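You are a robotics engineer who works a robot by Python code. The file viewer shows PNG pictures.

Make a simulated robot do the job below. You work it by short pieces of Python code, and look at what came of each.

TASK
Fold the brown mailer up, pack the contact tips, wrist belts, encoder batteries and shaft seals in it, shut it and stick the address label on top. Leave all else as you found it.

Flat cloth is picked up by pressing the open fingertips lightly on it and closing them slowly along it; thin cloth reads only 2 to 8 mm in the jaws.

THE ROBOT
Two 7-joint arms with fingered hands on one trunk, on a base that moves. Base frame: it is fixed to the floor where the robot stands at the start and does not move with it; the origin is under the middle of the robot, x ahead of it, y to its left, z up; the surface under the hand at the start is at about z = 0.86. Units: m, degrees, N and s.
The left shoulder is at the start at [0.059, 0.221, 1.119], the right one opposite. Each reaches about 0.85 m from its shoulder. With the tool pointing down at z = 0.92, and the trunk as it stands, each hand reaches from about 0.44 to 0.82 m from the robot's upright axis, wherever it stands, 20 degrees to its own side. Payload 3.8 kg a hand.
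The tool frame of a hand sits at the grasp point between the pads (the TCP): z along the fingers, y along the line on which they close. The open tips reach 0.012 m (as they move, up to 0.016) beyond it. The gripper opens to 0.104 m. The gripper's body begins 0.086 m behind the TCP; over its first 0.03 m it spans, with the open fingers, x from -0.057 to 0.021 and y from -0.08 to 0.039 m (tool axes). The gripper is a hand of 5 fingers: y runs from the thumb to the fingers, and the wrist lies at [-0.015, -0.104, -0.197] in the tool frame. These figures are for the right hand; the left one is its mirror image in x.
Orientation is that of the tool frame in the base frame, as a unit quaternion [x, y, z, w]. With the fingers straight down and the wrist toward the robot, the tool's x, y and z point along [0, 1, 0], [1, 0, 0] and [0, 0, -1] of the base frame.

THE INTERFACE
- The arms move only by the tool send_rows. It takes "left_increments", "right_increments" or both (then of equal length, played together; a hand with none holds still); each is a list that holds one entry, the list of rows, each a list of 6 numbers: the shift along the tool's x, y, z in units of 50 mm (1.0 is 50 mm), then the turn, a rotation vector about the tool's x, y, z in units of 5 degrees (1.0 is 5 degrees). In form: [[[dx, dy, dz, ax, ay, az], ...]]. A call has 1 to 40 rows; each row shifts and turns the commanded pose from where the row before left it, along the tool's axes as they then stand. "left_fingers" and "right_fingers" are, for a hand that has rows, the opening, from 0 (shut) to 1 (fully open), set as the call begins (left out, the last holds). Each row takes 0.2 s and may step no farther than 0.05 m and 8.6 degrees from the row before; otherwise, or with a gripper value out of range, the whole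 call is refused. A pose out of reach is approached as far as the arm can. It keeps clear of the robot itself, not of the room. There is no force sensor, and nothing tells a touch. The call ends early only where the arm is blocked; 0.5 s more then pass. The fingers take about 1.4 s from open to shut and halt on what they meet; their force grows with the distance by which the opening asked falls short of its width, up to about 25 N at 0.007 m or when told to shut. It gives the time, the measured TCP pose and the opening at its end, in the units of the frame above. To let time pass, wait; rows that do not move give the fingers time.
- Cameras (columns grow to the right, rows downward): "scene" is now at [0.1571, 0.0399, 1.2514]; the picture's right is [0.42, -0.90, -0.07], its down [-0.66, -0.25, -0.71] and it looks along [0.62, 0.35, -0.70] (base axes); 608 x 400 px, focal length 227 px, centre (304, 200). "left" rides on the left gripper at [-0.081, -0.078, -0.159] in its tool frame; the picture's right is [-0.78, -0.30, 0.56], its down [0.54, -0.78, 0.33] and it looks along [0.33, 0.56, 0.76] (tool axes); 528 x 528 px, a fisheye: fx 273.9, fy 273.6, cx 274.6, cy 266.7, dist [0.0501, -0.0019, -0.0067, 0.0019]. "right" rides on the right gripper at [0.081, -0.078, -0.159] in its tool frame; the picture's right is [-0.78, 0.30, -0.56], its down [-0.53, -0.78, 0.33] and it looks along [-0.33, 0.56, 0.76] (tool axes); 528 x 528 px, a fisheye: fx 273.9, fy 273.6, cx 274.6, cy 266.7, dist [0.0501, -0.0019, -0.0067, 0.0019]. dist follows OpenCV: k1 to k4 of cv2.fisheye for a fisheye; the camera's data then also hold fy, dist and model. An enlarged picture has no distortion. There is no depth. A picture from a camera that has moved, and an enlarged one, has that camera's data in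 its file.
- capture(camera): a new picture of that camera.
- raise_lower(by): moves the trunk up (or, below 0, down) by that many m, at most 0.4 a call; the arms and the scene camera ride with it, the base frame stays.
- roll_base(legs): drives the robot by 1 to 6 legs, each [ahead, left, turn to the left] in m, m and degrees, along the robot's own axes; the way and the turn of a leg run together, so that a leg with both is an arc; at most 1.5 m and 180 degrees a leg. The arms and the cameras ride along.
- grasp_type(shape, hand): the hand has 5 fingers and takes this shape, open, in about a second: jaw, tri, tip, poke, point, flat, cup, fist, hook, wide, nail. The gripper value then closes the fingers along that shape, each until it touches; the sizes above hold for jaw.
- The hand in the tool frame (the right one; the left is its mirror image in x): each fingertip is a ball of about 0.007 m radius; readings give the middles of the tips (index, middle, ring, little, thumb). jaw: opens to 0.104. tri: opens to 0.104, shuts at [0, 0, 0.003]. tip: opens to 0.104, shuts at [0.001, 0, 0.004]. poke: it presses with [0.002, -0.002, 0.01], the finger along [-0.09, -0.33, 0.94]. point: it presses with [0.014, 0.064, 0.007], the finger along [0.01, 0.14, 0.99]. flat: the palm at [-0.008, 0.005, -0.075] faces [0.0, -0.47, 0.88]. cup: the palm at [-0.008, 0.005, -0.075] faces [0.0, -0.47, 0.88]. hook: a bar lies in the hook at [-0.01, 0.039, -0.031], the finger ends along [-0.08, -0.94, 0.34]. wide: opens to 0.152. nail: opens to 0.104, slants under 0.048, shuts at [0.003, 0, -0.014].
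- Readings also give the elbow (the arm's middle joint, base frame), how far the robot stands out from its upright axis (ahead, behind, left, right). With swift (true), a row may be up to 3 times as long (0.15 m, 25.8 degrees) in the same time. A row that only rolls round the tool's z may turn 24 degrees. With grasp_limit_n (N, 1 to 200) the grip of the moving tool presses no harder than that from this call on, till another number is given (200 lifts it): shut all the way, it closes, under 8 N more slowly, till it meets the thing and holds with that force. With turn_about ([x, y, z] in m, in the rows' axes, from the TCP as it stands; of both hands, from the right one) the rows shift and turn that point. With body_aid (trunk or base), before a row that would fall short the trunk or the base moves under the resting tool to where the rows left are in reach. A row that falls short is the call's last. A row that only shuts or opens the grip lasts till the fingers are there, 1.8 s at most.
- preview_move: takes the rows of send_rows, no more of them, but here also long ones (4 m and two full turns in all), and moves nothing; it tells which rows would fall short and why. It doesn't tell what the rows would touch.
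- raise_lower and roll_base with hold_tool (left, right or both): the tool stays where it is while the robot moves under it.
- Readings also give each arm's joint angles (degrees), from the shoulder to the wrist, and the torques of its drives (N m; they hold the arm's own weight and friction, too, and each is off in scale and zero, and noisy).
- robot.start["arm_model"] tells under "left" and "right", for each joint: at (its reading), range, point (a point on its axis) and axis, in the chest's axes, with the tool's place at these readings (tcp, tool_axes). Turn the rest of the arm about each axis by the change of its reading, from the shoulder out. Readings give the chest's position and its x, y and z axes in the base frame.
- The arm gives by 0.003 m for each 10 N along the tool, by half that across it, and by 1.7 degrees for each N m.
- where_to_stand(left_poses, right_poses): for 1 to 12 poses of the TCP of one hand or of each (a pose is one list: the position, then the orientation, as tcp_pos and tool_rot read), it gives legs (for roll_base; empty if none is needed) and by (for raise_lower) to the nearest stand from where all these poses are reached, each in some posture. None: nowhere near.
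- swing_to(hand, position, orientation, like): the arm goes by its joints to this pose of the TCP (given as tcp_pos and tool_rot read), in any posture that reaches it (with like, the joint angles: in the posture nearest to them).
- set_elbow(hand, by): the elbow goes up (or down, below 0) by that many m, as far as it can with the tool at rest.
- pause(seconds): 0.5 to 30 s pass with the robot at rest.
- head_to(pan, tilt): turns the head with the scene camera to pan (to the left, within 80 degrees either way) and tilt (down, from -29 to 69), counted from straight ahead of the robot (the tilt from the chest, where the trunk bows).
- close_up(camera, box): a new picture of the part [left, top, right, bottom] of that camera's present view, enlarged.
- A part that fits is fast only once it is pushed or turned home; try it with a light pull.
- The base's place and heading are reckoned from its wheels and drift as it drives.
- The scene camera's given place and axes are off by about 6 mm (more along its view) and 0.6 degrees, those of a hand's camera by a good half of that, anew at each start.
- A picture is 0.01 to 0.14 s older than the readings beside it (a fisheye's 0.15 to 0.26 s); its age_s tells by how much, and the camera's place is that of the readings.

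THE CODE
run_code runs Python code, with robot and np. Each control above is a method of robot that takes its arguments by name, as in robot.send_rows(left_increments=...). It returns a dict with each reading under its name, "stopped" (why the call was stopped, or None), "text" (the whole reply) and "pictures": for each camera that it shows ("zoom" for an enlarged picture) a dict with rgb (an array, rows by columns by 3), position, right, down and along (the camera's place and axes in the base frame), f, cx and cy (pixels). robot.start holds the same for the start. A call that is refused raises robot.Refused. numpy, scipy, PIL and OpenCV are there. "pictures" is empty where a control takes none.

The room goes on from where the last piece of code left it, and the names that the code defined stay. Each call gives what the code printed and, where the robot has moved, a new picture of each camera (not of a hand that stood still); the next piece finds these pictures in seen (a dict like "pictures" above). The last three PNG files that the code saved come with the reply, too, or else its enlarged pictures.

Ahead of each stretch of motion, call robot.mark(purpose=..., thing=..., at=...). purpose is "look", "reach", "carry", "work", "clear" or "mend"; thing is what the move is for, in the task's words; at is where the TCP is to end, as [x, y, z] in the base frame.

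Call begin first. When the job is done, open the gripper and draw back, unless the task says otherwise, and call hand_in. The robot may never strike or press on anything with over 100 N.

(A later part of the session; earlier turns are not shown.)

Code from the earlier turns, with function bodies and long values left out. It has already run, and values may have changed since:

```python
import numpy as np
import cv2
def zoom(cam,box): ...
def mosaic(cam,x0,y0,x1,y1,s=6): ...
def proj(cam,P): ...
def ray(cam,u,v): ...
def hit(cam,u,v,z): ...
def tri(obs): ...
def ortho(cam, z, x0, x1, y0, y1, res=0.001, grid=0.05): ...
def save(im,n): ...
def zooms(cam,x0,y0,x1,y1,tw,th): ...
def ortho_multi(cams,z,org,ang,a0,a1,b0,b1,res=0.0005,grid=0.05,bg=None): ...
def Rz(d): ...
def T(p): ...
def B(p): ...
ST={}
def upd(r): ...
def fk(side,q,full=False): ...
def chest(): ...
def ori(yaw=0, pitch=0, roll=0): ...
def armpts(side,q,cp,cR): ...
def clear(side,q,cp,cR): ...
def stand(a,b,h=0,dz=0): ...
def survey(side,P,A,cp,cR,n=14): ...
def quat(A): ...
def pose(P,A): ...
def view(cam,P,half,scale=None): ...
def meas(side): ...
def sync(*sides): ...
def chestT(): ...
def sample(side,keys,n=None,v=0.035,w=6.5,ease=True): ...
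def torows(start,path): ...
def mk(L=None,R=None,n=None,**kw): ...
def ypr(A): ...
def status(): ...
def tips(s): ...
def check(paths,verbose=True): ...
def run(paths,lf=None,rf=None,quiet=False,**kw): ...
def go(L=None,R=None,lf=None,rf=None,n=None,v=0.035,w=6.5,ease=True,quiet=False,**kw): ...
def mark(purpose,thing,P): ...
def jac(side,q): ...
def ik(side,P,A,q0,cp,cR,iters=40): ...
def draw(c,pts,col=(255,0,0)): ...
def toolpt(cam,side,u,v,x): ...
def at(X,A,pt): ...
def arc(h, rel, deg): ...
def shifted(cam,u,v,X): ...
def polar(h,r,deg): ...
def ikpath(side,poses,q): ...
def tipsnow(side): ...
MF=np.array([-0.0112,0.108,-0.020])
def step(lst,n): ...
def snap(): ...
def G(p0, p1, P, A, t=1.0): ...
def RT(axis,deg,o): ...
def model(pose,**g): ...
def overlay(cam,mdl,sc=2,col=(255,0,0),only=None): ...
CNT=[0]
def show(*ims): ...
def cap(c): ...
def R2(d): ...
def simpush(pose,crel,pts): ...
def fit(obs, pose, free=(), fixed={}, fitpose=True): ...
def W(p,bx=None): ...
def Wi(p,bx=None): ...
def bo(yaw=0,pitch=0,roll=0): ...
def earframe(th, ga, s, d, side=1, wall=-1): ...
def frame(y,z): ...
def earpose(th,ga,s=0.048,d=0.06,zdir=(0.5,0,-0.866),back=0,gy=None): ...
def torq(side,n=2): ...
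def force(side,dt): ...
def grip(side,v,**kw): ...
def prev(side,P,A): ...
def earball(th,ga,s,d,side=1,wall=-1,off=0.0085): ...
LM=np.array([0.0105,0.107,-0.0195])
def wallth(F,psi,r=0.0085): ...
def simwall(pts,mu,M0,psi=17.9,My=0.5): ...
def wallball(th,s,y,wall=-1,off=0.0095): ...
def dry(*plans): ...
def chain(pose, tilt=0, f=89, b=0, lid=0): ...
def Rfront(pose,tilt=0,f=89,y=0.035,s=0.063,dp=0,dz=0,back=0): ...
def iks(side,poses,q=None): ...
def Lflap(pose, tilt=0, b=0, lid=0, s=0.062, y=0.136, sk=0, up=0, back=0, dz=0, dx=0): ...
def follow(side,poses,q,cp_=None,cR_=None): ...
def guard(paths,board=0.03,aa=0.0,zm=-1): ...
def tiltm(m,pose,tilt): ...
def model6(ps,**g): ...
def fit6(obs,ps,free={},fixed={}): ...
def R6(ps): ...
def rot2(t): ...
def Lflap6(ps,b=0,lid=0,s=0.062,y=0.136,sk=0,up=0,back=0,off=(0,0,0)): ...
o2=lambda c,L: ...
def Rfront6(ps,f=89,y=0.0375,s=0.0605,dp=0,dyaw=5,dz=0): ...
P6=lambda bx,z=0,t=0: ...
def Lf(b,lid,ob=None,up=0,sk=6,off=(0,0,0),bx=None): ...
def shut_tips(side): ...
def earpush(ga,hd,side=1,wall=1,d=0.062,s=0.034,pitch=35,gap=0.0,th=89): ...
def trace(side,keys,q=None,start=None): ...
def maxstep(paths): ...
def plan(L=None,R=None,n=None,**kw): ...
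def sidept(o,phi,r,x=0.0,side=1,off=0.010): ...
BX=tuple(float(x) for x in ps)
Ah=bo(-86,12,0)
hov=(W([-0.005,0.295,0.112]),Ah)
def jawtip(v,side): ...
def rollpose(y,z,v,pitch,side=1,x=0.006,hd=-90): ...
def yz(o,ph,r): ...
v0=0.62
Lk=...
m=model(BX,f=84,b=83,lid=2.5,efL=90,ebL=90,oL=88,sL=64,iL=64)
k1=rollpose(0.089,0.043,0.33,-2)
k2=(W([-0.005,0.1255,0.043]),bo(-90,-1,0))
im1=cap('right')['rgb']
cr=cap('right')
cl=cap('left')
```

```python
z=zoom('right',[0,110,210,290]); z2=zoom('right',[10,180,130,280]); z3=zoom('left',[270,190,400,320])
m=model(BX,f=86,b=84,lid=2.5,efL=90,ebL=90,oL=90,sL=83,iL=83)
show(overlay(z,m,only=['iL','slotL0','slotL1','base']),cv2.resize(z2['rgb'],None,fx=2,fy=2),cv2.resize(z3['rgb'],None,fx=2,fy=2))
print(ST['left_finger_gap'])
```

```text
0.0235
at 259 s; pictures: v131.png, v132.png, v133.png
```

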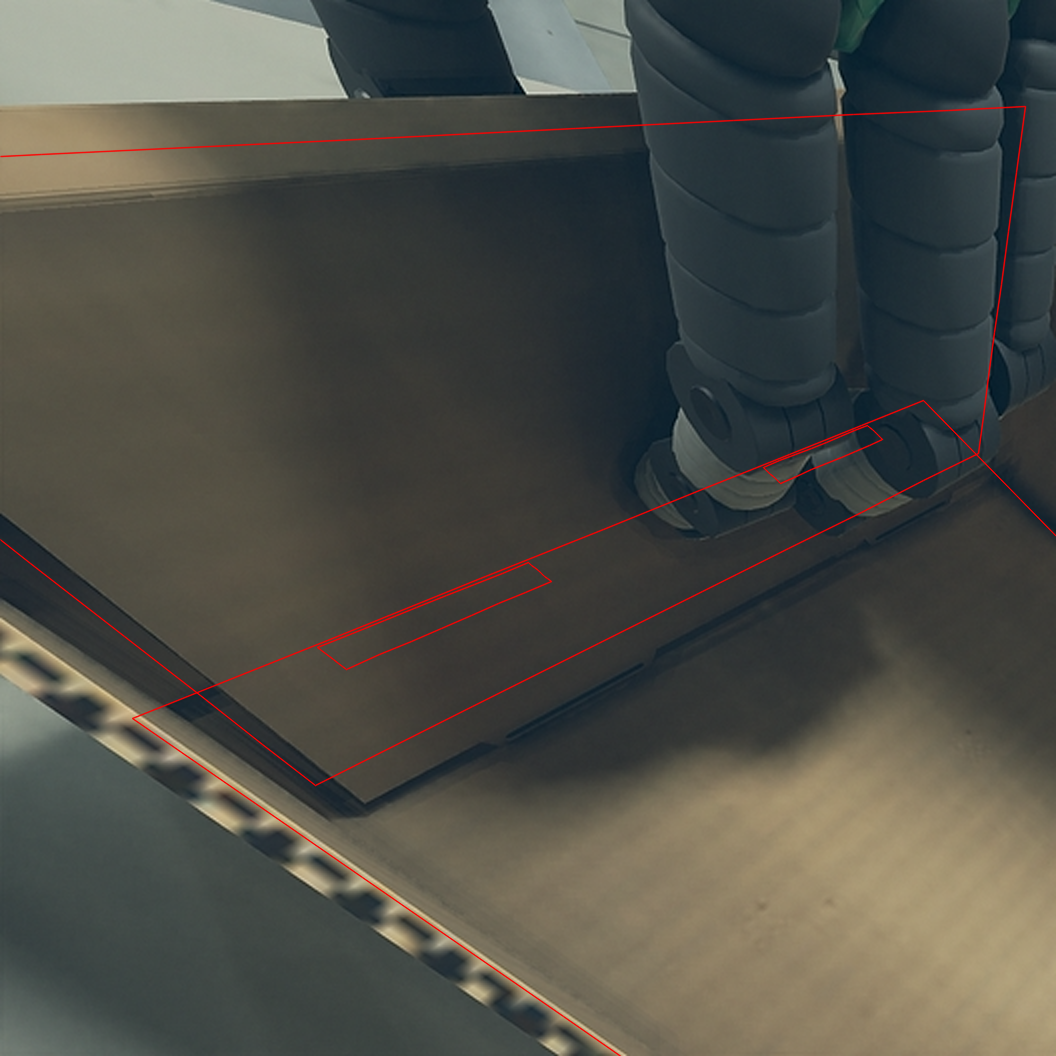

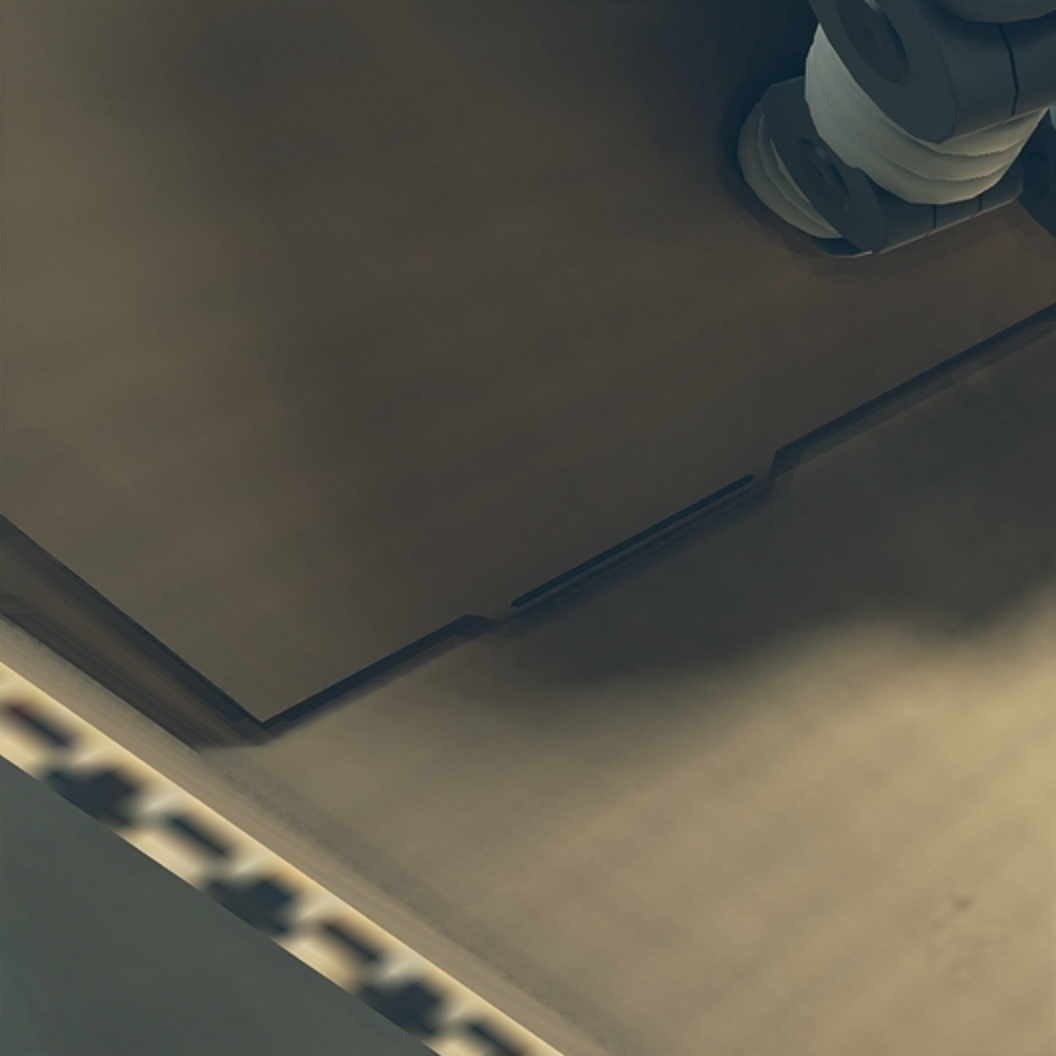

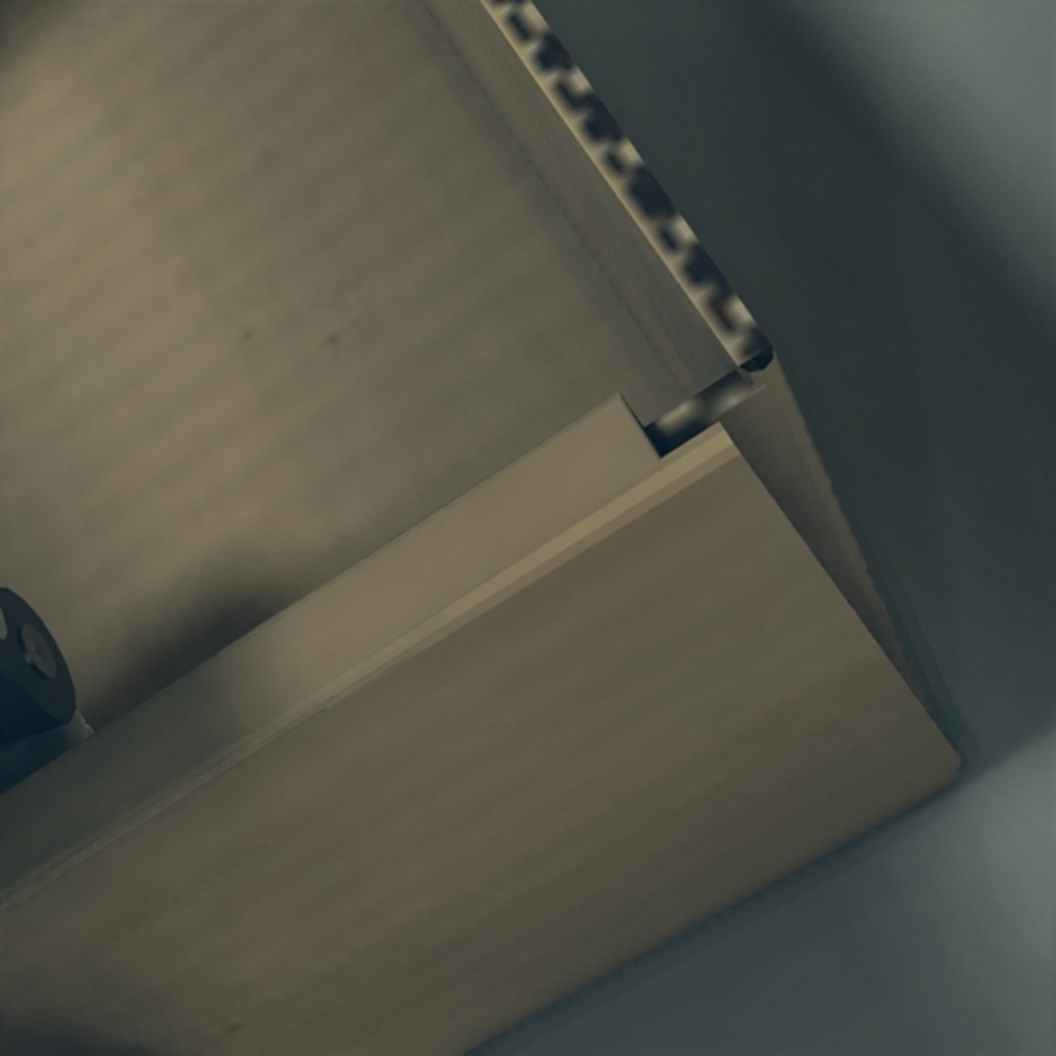

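```python
k1=(W([-0.005,0.116,0.040]),bo(-90,-4,0)); k2=(W([-0.005,0.1135,0.023]),bo(-90,-8,0)); k3=(W([-0.005,0.1245,0.026]),bo(-90,-7,0))
mark('work','brown mailer: squeeze the left side wall, tabs into the slots',k3[0])
run(plan(L=[k1,k2],n=4),lf=0.34,quiet=True)
print(np.round([Wi(x) for x in tips('left')],3))
z0=zoom('right',[0,110,210,290])
run(plan(L=[k3],n=3),lf=0.0,quiet=True)
grip('left',0.0); status()
print(np.round([Wi(x) for x in tips('left')],3))
z=zoom('right',[0,110,210,290]); cl=cap('left')
show(overlay(z0,m,only=['slotL0','slotL1','base']),overlay(z,m,only=['slotL0','slotL1','base']),cv2.resize(cl['rgb'],None,fx=2,fy=2))
```

```text
rows 4 board 0.465 arm-arm 0.073 zmin 0.059 ikerr 0.0 every row is in reach
[[-0.013  0.087  0.018]
 [ 0.003  0.087  0.018]
 [ 0.018  0.088  0.023]
 [ 0.035  0.09   0.036]
 [-0.008  0.135  0.028]]
rows 3 board 0.469 arm-arm 0.076 zmin 0.06 ikerr 0.0 every row is in reach
left jaw p [-0.0842  0.2185  0.0278] ypr [-68.8  -6.9   0.2] err mm [-1.6 -1.5  1.8] deg 0.2 gap 0.0138 q [54.8, 34.7, -45.2, 77.6, 74.0, -76.4, -41.9] elb [-0.397  0.431  0.2  ]
right tri p [-0.0137  0.0658  0.0148] ypr [32.4  0.4 -0.2] err mm [0.9 1.7 6.8] deg 0.5 gap 0.0742 q [86.6, 16.5, -101.1, 64.1, -106.3, 39.1, -156.1] elb [-0.328 -0.218  0.297]
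[[-0.012  0.11   0.024]
 [ 0.004  0.11   0.023]
 [ 0.021  0.11   0.027]
 [ 0.035  0.109  0.038]
 [-0.007  0.129  0.028]]
at 262 s; pictures: scene, left, v134.png, v135.png, v136.png
```

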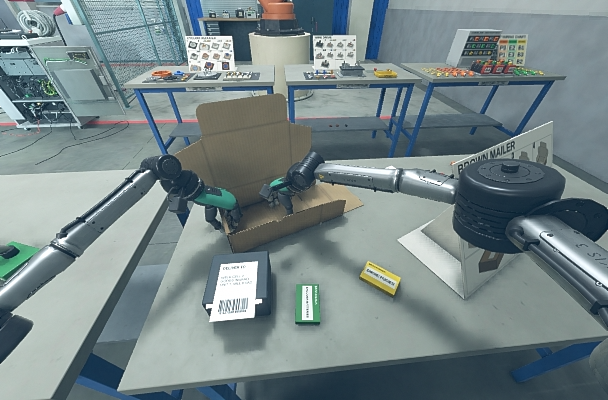

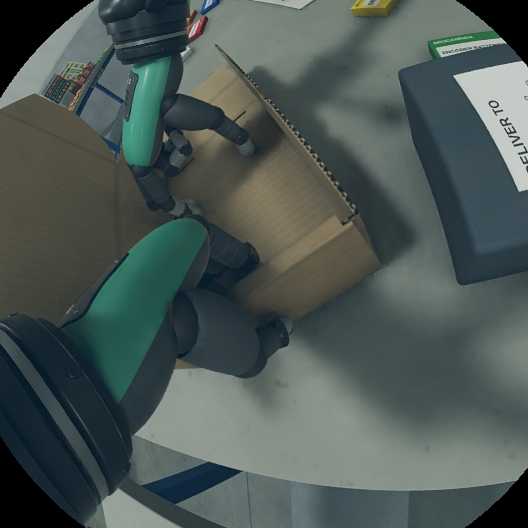

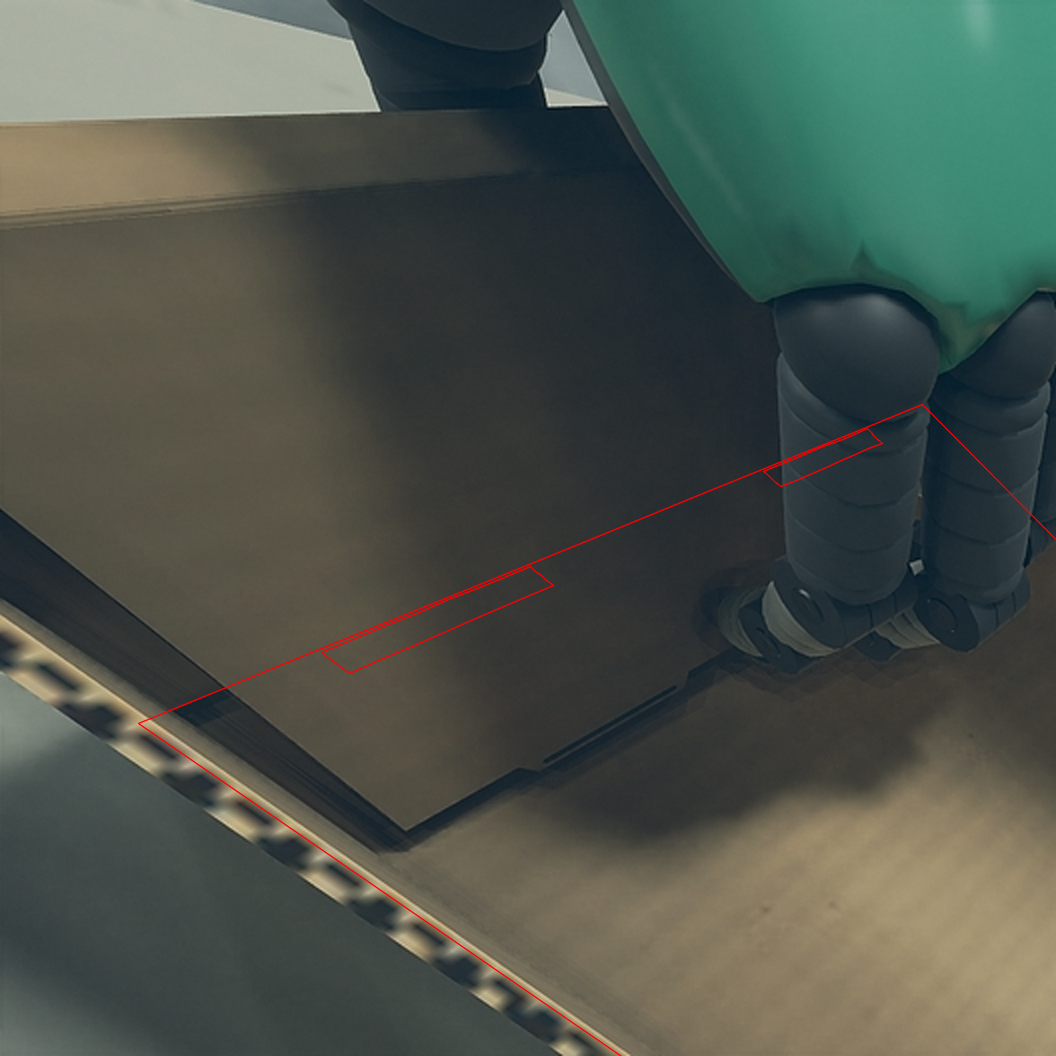

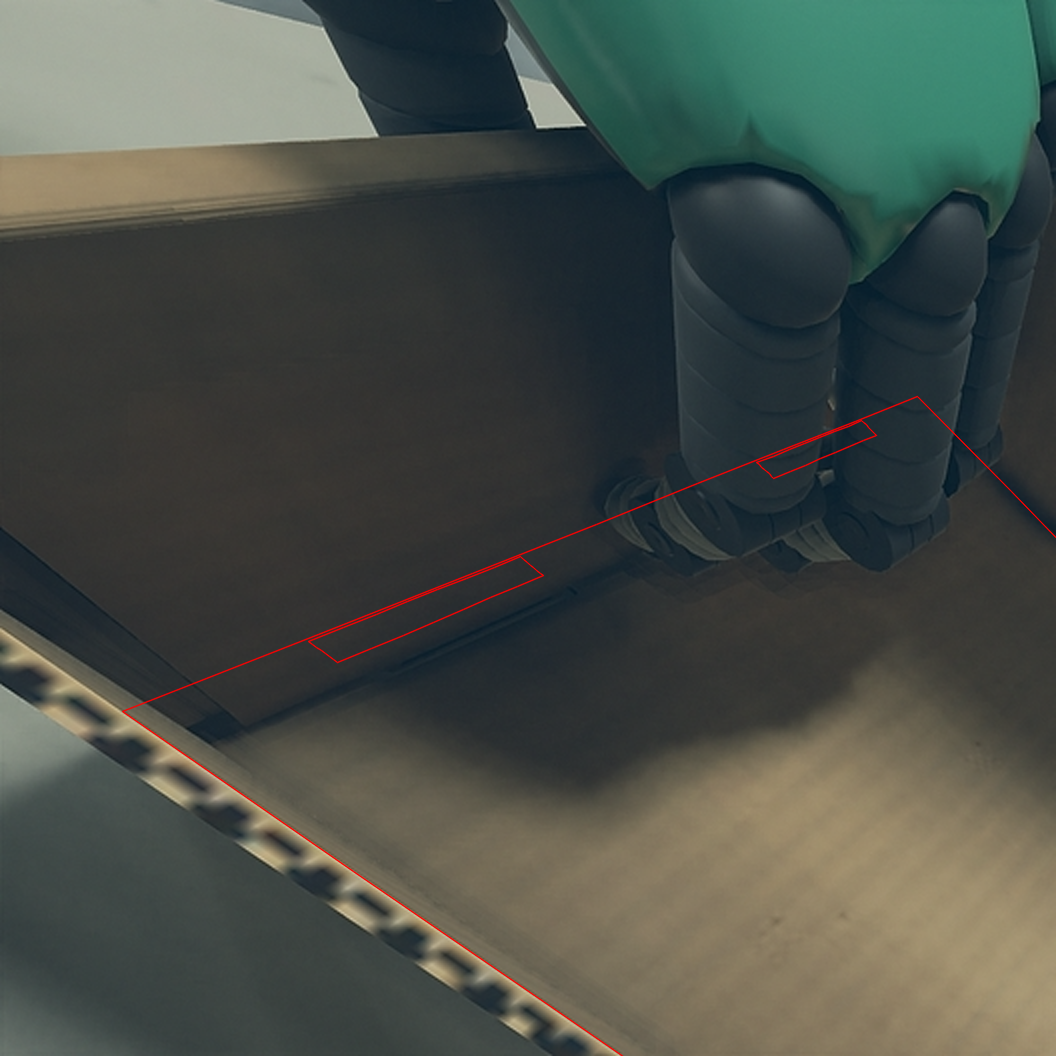

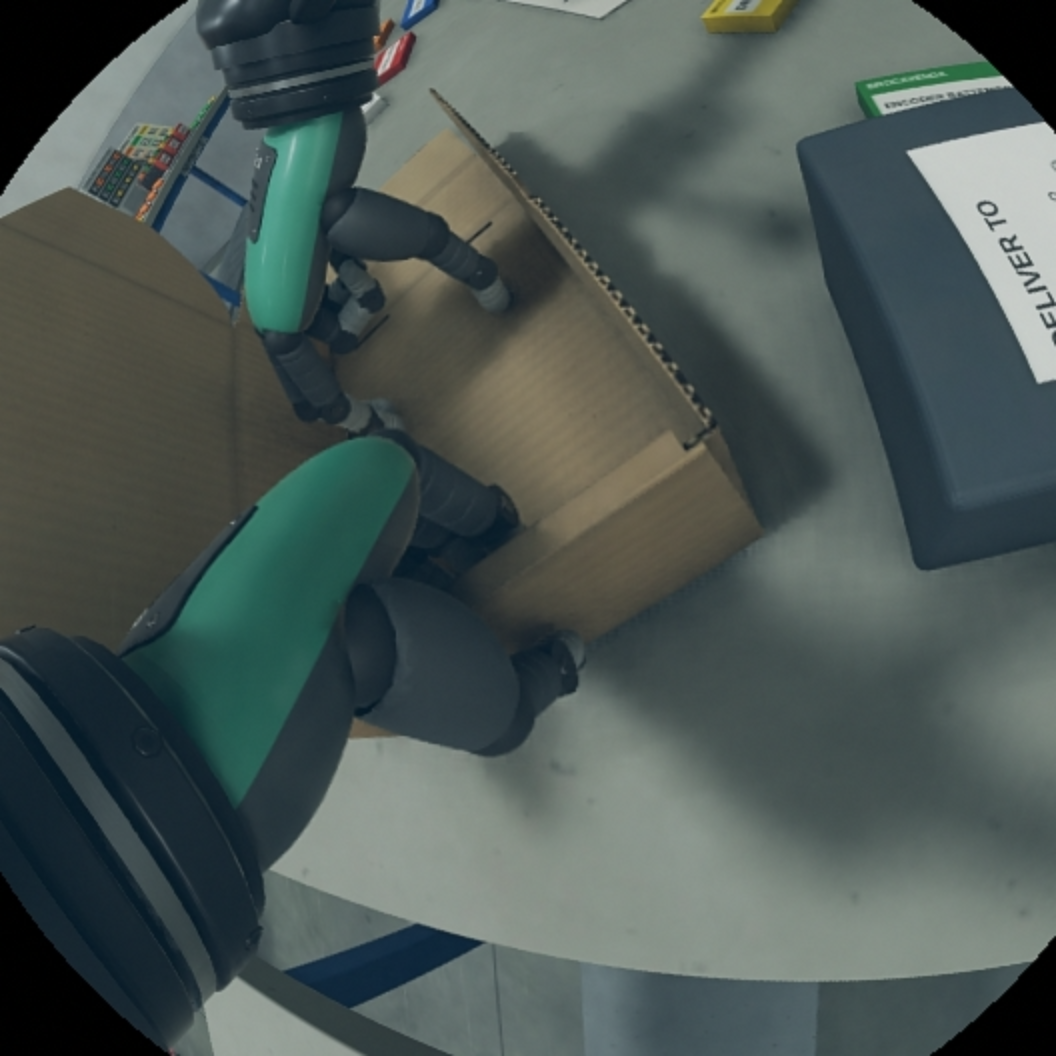

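```python
BX0=BX
def rightjob():
    J={}
    J['eb']=[earpush(0,-76,side=-1,d=0.065,gap=0.008),earpush(55,-81,side=-1),earpush(129,-62,side=-1)]
    J['ef']=[(W([-0.06,-0.238,0.058]),bo(72,35,0)),earpush(0,-70,side=-1,wall=-1,gap=0.008),earpush(55,-84,side=-1,wall=-1),earpush(132,-108,side=-1,wall=-1)]
    J['s1']=[at(W([-0.03,-0.35,0.03]),bo(76,0,0),MF),at(W([-0.03,-0.275,0.011]),bo(76,0,0),MF),at(sidept(45,12,0.058,side=-1),bo(82,0,0),MF),at(sidept(89,16,0.058,side=-1),bo(82,0,0),MF),at(sidept(90,115,0.056,side=-1),bo(84,-22,0),MF),(W([-0.005,-0.295,0.112]),bo(86,12,0))]
    J['s2']=[rollpose(0.165,0.139,0.62,20,side=-1,hd=-87),rollpose(0.064,0.054,0.62,-2,side=-1),(W([-0.005,-0.1245,0.026]),bo(90,-7,0))]
    return J
for bx in((0.025,0.16,-35),(0.02,0.19,-25),(0.05,0.19,-45)):
  BX=bx; J=rightjob()
  for st in((-0.646,0.064,0),(-0.67,0.25,0),(-0.67,0.25,-15)):
    cp_,cR_=stand(*st,dz=0.08); seqs=sum(J.values(),[]); best=None
    for q0 in([50,33,-22,44,110,-65,-86],[50,33,-22,44,-110,65,-86],[30,45,-10,80,-110,60,-70],[86,16,-101,64,-106,39,-156],[30,45,-10,80,-110,60,70]):
        q=np.array(q0,float); q,e,ea=ik('right',*seqs[0],q,cp_,cR_,iters=200); last=seqs[0]; ww=e; bd=9; qq=[]
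        for k in seqs[1:]:
            w,zm,qs=follow('right',[last,k],q,cp_,cR_); q=np.array(qs[-1],float); last=k; ww=max(ww,w); bd=min(bd,clear('right',q,cp_,cR_)[0]); qq.append(qs[-1])
        if best is None or (ww<0.003,bd)>(best[0]<0.003,best[1]): best=(ww,bd,qq[0],qq[3],qq[7],qq[-1])
    print(bx,st,round(best[0],3),round(best[1],3),best[2:])
BX=BX0
```

```text
(0.025, 0.16, -35) (-0.646, 0.064, 0) 0.0 0.041 ([25, 16, -12, 95, -117, 48, 135], [-4, 2, -20, 125, -159, 42, 157], [-1, 38, -7, 131, -136, 72, 169], [52, 1, -27, 74, -146, 84, 154])
(0.025, 0.16, -35) (-0.67, 0.25, 0) 0.002 0.042 ([33, 43, -18, 77, 109, -46, -69], [37, 79, -61, 122, 135, 11, -69], [-3, 102, -21, 112, 122, -21, -48], [-65, 146, 44, 72, 141, -36, -46])
(0.025, 0.16, -35) (-0.67, 0.25, -15) 0.0 0.04 ([49, 12, -11, 58, -97, 62, 107], [13, 20, -14, 111, -119, 46, 140], [25, 46, -17, 102, -109, 71, 143], [72, 5, -44, 45, -118, 75, 134])
(0.02, 0.19, -25) (-0.646, 0.064, 0) 0.0 0.0 ([36, 13, -13, 80, -106, 54, 122], [4, 12, -19, 120, -140, 44, 151], [15, 48, -17, 119, -119, 67, 160], [65, 7, -45, 62, -126, 76, 150])
(0.02, 0.19, -25) (-0.67, 0.25, 0) 0.0 -0.0 ([45, 25, -3, 59, -89, 69, 103], [2, 30, 4, 113, -100, 48, 129], [9, 59, 1, 97, -94, 68, 130], [65, 26, -41, 62, -111, 78, 133])
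(0.02, 0.19, -25) (-0.67, 0.25, -15) 0.036 -0.002 ([70, 9, -28, 24, 103, -67, -92], [29, 38, -32, 102, 89, -37, -49], [48, 49, -40, 84, 86, -67, -51], [84, -4, -55, 20, 78, -72, -65])
(0.05, 0.19, -45) (-0.646, 0.064, 0) 0.034 0.122 ([20, 5, -14, 101, -142, 43, 151], [-12, -22, -20, 117, -163, 34, 137], [-3, 12, -15, 135, -163, 82, 171], [54, -6, -27, 69, -157, 81, 165])
(0.05, 0.19, -45) (-0.67, 0.25, 0) 0.0 0.123 ([23, 25, -1, 92, -107, 47, 131], [-4, 10, -6, 126, -151, 41, 160], [-14, 49, 11, 128, -124, 63, 169], [54, 17, -25, 73, -136, 82, 154])
(0.05, 0.19, -45) (-0.67, 0.25, -15) 0.0 0.123 ([39, 10, -14, 76, -111, 50, 124], [9, 4, -20, 114, -150, 44, 155], [18, 40, -18, 117, -128, 70, 166], [68, -2, -36, 48, -135, 74, 147])
at 262 s; pictures: none, as the robot has not moved
```

```python
status()
import inspect
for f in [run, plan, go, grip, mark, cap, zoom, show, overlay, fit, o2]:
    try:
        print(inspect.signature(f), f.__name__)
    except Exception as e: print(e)
cap('scene'); cap('left'); cap('right')
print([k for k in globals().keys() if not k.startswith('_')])
```

```text
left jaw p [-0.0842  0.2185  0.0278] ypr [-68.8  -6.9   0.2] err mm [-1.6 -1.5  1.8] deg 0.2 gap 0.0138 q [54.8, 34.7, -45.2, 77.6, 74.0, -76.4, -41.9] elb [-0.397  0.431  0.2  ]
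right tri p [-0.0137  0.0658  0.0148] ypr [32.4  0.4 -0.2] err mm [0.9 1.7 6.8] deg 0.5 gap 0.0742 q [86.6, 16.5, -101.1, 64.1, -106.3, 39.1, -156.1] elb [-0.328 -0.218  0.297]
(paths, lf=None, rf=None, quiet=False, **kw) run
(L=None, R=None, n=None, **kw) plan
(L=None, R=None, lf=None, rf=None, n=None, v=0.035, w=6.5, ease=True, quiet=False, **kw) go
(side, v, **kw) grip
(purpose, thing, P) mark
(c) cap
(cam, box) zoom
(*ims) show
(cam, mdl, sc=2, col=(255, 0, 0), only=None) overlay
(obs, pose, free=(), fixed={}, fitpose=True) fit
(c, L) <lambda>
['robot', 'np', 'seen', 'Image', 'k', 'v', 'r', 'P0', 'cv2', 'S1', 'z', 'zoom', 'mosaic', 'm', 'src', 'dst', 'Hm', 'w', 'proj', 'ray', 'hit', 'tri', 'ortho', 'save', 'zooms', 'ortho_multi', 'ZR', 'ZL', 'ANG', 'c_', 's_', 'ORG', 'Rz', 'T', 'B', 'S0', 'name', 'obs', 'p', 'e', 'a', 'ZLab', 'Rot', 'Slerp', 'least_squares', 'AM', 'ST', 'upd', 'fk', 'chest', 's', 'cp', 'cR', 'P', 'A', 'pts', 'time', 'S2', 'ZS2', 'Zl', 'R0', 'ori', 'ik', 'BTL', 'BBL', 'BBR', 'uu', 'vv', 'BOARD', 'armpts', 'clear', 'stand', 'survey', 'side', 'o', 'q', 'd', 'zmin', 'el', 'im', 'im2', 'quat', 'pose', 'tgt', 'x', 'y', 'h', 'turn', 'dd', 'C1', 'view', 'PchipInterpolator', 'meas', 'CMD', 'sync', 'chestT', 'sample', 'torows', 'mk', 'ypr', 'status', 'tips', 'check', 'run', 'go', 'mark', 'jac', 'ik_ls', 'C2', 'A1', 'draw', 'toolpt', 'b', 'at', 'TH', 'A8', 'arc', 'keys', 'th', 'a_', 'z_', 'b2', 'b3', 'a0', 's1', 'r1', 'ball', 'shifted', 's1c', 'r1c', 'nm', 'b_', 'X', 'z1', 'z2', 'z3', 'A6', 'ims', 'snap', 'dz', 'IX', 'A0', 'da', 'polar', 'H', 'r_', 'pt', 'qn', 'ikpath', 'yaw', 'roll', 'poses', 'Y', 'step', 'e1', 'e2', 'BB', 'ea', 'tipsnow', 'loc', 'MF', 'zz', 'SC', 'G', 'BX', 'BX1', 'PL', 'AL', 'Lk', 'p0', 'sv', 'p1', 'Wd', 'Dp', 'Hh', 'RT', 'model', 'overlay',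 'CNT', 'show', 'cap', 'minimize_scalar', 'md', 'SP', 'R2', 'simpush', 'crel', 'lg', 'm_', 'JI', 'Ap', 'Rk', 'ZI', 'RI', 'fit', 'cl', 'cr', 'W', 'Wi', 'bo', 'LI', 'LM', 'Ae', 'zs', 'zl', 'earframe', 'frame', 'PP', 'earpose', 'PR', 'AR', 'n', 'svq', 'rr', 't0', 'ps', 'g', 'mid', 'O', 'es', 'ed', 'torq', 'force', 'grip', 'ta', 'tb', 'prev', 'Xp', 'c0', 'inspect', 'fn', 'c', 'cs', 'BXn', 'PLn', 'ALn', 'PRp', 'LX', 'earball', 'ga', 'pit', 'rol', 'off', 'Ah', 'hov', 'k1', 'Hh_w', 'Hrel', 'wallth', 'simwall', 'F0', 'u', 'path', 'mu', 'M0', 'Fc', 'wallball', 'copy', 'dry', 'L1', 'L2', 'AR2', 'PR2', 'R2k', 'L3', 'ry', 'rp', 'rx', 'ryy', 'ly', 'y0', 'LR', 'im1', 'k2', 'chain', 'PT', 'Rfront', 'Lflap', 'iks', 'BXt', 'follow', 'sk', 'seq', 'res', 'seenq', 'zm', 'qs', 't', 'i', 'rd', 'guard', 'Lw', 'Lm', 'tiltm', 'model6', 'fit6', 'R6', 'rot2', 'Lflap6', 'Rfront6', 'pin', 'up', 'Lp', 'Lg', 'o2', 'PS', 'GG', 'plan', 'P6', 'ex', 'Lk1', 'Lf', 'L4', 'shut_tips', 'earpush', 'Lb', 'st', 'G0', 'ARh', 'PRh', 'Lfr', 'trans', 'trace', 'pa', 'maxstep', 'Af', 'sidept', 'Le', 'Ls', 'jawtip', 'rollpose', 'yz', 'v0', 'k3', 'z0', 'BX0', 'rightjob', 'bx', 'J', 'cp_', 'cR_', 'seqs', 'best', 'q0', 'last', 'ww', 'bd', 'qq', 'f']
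at 262 s; pictures: none, as the robot has not moved
```

```python
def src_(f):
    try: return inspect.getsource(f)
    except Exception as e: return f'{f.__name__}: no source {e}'
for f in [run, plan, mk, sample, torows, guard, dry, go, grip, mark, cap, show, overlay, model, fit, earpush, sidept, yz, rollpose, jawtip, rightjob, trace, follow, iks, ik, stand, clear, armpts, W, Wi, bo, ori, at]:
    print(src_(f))
print(CNT)
```

```text
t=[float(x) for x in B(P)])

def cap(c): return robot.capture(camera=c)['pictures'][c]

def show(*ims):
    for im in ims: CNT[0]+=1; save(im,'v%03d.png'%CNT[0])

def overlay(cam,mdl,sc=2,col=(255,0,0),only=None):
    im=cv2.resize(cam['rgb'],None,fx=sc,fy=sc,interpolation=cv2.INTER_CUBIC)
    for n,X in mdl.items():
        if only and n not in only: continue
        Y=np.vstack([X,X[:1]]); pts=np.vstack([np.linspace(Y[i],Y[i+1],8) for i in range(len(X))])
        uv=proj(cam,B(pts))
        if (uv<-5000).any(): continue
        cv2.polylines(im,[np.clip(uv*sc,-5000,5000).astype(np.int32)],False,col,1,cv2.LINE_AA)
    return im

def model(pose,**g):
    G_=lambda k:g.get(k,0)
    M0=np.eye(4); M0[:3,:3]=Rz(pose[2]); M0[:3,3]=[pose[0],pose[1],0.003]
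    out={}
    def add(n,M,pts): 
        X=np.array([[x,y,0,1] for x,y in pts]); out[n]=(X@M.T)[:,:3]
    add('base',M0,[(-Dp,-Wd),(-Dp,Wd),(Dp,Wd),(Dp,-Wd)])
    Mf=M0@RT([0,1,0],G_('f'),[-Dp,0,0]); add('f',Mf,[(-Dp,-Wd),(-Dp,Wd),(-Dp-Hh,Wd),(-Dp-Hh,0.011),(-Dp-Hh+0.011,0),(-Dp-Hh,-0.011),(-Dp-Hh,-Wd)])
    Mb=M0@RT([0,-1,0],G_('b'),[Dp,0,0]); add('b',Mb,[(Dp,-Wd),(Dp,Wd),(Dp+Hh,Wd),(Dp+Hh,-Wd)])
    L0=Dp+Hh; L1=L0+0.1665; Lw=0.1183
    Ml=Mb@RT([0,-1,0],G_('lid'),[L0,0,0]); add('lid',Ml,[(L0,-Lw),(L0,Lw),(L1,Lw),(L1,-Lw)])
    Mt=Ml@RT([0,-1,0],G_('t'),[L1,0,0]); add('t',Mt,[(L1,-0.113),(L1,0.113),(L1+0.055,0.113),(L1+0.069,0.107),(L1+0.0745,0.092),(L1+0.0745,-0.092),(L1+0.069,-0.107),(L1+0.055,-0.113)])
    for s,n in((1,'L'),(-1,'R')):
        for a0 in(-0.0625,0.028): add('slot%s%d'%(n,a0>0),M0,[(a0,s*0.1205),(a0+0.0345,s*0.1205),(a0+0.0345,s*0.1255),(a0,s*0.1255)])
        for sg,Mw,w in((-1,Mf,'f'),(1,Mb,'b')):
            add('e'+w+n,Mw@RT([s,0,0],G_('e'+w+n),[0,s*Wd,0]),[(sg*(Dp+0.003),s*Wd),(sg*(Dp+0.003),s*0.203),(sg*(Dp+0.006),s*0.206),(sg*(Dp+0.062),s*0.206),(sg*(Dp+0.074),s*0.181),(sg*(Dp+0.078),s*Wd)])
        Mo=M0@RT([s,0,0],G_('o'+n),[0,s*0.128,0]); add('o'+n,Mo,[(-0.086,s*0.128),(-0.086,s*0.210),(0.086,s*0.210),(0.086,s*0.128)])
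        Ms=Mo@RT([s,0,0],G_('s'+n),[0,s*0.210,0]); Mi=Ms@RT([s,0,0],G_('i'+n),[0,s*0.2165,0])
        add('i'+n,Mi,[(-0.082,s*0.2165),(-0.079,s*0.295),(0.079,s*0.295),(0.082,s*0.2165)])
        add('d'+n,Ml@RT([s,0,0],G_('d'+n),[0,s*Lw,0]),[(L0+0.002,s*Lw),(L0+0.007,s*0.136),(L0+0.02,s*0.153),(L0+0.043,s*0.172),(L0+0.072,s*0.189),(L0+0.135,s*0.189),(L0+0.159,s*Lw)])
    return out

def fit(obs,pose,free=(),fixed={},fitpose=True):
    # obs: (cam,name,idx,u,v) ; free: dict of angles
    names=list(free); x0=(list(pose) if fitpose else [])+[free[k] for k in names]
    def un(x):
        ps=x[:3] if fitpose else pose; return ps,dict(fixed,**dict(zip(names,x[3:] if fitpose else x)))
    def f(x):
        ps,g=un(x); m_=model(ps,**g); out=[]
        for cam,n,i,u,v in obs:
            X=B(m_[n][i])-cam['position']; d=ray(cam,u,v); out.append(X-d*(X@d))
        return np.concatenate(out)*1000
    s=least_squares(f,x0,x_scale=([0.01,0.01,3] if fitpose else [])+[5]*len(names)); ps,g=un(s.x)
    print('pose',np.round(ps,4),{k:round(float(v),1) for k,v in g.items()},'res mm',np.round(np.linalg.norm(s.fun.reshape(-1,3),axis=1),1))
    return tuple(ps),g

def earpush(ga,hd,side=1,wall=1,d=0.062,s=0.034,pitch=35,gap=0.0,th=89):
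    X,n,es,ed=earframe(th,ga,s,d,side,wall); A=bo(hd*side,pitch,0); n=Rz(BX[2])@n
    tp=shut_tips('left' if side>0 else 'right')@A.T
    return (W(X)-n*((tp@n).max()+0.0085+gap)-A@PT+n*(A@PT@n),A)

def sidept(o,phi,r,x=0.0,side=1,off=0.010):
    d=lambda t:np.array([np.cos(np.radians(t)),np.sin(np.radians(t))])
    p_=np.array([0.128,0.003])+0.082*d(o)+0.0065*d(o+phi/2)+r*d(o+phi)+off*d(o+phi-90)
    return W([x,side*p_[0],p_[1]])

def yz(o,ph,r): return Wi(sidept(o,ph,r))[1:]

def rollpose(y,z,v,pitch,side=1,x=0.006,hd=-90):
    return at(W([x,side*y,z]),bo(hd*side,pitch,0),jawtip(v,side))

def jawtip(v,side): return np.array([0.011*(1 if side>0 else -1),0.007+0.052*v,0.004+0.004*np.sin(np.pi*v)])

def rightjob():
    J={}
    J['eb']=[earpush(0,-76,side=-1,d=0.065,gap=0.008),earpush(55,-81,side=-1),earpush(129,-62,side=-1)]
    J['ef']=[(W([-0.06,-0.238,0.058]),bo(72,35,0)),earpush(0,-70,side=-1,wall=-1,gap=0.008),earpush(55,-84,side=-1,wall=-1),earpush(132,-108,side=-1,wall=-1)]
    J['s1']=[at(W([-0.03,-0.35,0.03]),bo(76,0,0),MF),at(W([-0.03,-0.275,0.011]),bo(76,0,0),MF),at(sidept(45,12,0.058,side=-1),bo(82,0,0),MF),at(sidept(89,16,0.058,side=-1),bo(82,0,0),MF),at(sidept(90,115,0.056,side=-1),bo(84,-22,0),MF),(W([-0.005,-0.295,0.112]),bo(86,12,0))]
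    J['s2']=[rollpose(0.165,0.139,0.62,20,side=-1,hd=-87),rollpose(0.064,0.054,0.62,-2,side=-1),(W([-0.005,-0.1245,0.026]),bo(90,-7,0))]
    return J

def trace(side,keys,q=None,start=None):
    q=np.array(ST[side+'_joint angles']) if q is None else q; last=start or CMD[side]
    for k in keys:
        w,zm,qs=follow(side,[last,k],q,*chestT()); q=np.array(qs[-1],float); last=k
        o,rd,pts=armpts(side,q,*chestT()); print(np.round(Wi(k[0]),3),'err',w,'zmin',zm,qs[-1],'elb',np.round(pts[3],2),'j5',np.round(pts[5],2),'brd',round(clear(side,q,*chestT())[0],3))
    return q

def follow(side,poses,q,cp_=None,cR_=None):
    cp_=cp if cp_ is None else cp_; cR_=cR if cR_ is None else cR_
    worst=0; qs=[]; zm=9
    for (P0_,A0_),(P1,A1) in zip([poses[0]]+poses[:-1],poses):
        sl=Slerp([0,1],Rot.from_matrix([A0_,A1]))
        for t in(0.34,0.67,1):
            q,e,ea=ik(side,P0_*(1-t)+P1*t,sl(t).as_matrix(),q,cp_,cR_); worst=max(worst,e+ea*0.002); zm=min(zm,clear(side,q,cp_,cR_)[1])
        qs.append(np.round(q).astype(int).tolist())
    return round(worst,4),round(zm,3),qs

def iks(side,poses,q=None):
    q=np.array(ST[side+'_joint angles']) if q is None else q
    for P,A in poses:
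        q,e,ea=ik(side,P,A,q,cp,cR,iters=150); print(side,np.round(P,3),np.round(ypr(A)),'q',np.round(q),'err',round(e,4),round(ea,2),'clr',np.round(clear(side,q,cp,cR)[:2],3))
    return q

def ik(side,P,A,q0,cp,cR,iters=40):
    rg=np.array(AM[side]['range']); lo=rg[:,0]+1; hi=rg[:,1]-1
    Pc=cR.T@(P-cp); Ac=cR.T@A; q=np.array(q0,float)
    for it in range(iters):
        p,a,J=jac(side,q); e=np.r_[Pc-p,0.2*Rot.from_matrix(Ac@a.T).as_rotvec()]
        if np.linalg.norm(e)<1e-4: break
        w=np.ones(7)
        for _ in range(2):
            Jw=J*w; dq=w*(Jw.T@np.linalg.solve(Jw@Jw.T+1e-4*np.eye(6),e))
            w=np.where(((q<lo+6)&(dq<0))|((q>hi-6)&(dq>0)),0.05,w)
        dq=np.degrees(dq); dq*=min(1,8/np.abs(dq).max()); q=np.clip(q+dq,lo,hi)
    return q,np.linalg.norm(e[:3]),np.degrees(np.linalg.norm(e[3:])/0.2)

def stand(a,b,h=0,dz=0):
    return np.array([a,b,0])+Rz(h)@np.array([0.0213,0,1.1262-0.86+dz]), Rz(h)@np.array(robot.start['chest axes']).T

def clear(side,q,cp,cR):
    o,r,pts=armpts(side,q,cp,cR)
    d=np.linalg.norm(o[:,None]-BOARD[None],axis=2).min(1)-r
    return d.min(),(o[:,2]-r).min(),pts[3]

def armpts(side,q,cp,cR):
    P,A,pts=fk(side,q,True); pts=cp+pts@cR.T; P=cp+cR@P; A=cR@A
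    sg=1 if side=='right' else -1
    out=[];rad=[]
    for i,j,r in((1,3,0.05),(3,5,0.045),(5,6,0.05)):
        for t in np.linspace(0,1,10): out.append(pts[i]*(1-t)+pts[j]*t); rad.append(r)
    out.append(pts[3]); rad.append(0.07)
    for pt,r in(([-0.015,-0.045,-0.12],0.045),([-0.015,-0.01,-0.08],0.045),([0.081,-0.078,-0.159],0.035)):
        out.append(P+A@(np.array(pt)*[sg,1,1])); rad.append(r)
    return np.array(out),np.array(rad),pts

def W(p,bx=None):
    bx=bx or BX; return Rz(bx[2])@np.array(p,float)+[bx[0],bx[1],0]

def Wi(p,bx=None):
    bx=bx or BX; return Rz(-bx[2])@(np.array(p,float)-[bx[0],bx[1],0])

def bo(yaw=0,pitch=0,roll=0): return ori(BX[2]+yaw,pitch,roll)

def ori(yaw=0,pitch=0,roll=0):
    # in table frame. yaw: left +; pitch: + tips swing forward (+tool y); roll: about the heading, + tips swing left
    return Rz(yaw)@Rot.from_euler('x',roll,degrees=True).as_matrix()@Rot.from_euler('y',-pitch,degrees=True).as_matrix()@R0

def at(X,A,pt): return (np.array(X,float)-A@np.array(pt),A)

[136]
at 262 s; pictures: none, as the robot has not moved
```

```python
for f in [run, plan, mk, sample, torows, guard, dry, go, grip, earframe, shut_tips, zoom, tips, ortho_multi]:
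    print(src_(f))
sc=cap('scene'); cl=cap('left'); cr=cap('right')
g0=dict(f=88,b=88,lid=2.5,efL=90,ebL=90,oL=90,sL=90,iL=90)
show(overlay(sc,model(BX,**g0)),overlay(cl,model(BX,**g0)),overlay(cr,model(BX,**g0)))
```

```text
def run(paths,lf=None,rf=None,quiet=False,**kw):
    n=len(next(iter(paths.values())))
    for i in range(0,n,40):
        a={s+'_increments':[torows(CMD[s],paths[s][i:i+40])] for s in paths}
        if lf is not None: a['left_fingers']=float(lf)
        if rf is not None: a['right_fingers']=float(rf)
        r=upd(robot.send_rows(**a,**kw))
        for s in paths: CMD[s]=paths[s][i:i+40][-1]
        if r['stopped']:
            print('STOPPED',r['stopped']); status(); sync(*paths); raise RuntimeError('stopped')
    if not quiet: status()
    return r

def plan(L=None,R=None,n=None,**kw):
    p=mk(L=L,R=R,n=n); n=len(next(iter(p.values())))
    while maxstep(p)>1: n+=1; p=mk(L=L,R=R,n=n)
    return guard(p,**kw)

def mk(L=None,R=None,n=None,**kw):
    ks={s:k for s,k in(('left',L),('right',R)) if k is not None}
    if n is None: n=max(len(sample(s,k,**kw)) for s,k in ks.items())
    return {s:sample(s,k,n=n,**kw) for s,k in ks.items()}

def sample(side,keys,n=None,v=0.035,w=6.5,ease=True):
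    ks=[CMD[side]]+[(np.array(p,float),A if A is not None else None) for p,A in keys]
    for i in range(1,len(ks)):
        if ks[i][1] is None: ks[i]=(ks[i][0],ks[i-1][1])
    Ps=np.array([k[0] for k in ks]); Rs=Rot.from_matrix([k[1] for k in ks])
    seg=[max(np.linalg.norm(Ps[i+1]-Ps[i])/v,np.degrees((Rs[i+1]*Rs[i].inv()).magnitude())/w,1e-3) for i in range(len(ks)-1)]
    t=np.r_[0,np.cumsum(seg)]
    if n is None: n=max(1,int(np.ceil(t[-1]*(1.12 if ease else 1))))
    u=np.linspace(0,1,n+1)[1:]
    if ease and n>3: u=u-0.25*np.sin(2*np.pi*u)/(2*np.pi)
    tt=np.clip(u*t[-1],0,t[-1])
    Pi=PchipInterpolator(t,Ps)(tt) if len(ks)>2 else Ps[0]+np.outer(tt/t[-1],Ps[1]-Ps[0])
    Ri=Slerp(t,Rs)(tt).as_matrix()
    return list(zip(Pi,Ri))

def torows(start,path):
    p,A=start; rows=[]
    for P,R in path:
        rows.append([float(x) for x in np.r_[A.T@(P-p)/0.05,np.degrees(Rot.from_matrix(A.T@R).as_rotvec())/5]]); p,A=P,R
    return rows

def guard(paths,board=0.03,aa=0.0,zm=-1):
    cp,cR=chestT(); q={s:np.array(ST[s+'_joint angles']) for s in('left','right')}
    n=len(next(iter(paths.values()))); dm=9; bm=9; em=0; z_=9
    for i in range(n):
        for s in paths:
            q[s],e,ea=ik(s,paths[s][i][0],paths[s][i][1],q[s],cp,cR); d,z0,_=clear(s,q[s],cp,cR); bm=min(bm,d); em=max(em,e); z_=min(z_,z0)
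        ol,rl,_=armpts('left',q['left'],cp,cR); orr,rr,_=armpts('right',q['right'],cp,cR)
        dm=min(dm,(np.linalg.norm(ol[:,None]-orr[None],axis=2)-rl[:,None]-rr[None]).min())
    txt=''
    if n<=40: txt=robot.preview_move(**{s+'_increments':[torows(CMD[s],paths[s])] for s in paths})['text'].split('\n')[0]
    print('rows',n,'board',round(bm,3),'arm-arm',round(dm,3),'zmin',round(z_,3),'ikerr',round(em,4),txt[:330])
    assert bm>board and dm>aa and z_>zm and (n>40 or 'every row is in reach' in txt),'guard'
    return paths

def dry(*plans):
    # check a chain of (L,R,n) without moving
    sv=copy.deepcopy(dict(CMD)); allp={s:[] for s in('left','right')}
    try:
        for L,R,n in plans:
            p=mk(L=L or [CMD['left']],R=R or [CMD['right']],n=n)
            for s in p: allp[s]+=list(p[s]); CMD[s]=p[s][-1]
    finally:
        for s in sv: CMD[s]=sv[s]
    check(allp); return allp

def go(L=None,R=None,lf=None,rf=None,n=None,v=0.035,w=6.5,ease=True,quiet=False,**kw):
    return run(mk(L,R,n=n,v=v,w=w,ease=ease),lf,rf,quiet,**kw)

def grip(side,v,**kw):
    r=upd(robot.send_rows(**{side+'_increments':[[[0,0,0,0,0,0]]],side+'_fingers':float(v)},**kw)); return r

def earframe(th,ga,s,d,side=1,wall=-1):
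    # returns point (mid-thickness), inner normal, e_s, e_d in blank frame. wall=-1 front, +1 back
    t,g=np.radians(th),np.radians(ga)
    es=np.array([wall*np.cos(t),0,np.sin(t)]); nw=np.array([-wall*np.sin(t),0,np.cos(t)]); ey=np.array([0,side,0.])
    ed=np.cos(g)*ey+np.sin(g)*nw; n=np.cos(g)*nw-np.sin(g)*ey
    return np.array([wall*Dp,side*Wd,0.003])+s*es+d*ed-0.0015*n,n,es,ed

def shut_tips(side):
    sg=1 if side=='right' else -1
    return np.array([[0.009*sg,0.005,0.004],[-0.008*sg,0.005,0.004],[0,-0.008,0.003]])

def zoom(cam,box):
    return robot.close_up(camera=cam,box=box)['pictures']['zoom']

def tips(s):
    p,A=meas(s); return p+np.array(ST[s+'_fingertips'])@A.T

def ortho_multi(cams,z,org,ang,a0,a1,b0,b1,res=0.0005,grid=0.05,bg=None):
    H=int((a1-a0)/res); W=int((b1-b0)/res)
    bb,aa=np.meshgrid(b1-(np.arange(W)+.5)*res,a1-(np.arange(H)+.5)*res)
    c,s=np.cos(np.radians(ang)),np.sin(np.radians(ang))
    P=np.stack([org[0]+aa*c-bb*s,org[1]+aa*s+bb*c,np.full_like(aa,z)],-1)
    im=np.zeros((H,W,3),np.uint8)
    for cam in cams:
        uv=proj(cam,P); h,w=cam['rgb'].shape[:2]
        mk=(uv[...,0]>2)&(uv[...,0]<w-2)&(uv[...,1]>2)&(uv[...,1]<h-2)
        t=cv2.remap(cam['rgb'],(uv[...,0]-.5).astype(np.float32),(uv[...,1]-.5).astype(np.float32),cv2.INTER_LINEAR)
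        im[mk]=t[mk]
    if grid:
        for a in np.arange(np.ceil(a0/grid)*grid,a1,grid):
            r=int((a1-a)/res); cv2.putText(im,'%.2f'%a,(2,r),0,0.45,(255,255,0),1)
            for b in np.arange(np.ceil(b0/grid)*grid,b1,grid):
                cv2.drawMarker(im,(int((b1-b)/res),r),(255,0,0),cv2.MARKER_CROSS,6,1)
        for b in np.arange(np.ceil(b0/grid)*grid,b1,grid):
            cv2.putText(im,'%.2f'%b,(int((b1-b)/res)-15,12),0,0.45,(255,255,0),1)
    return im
at 262 s; pictures: v137.png, v138.png, v139.png
```

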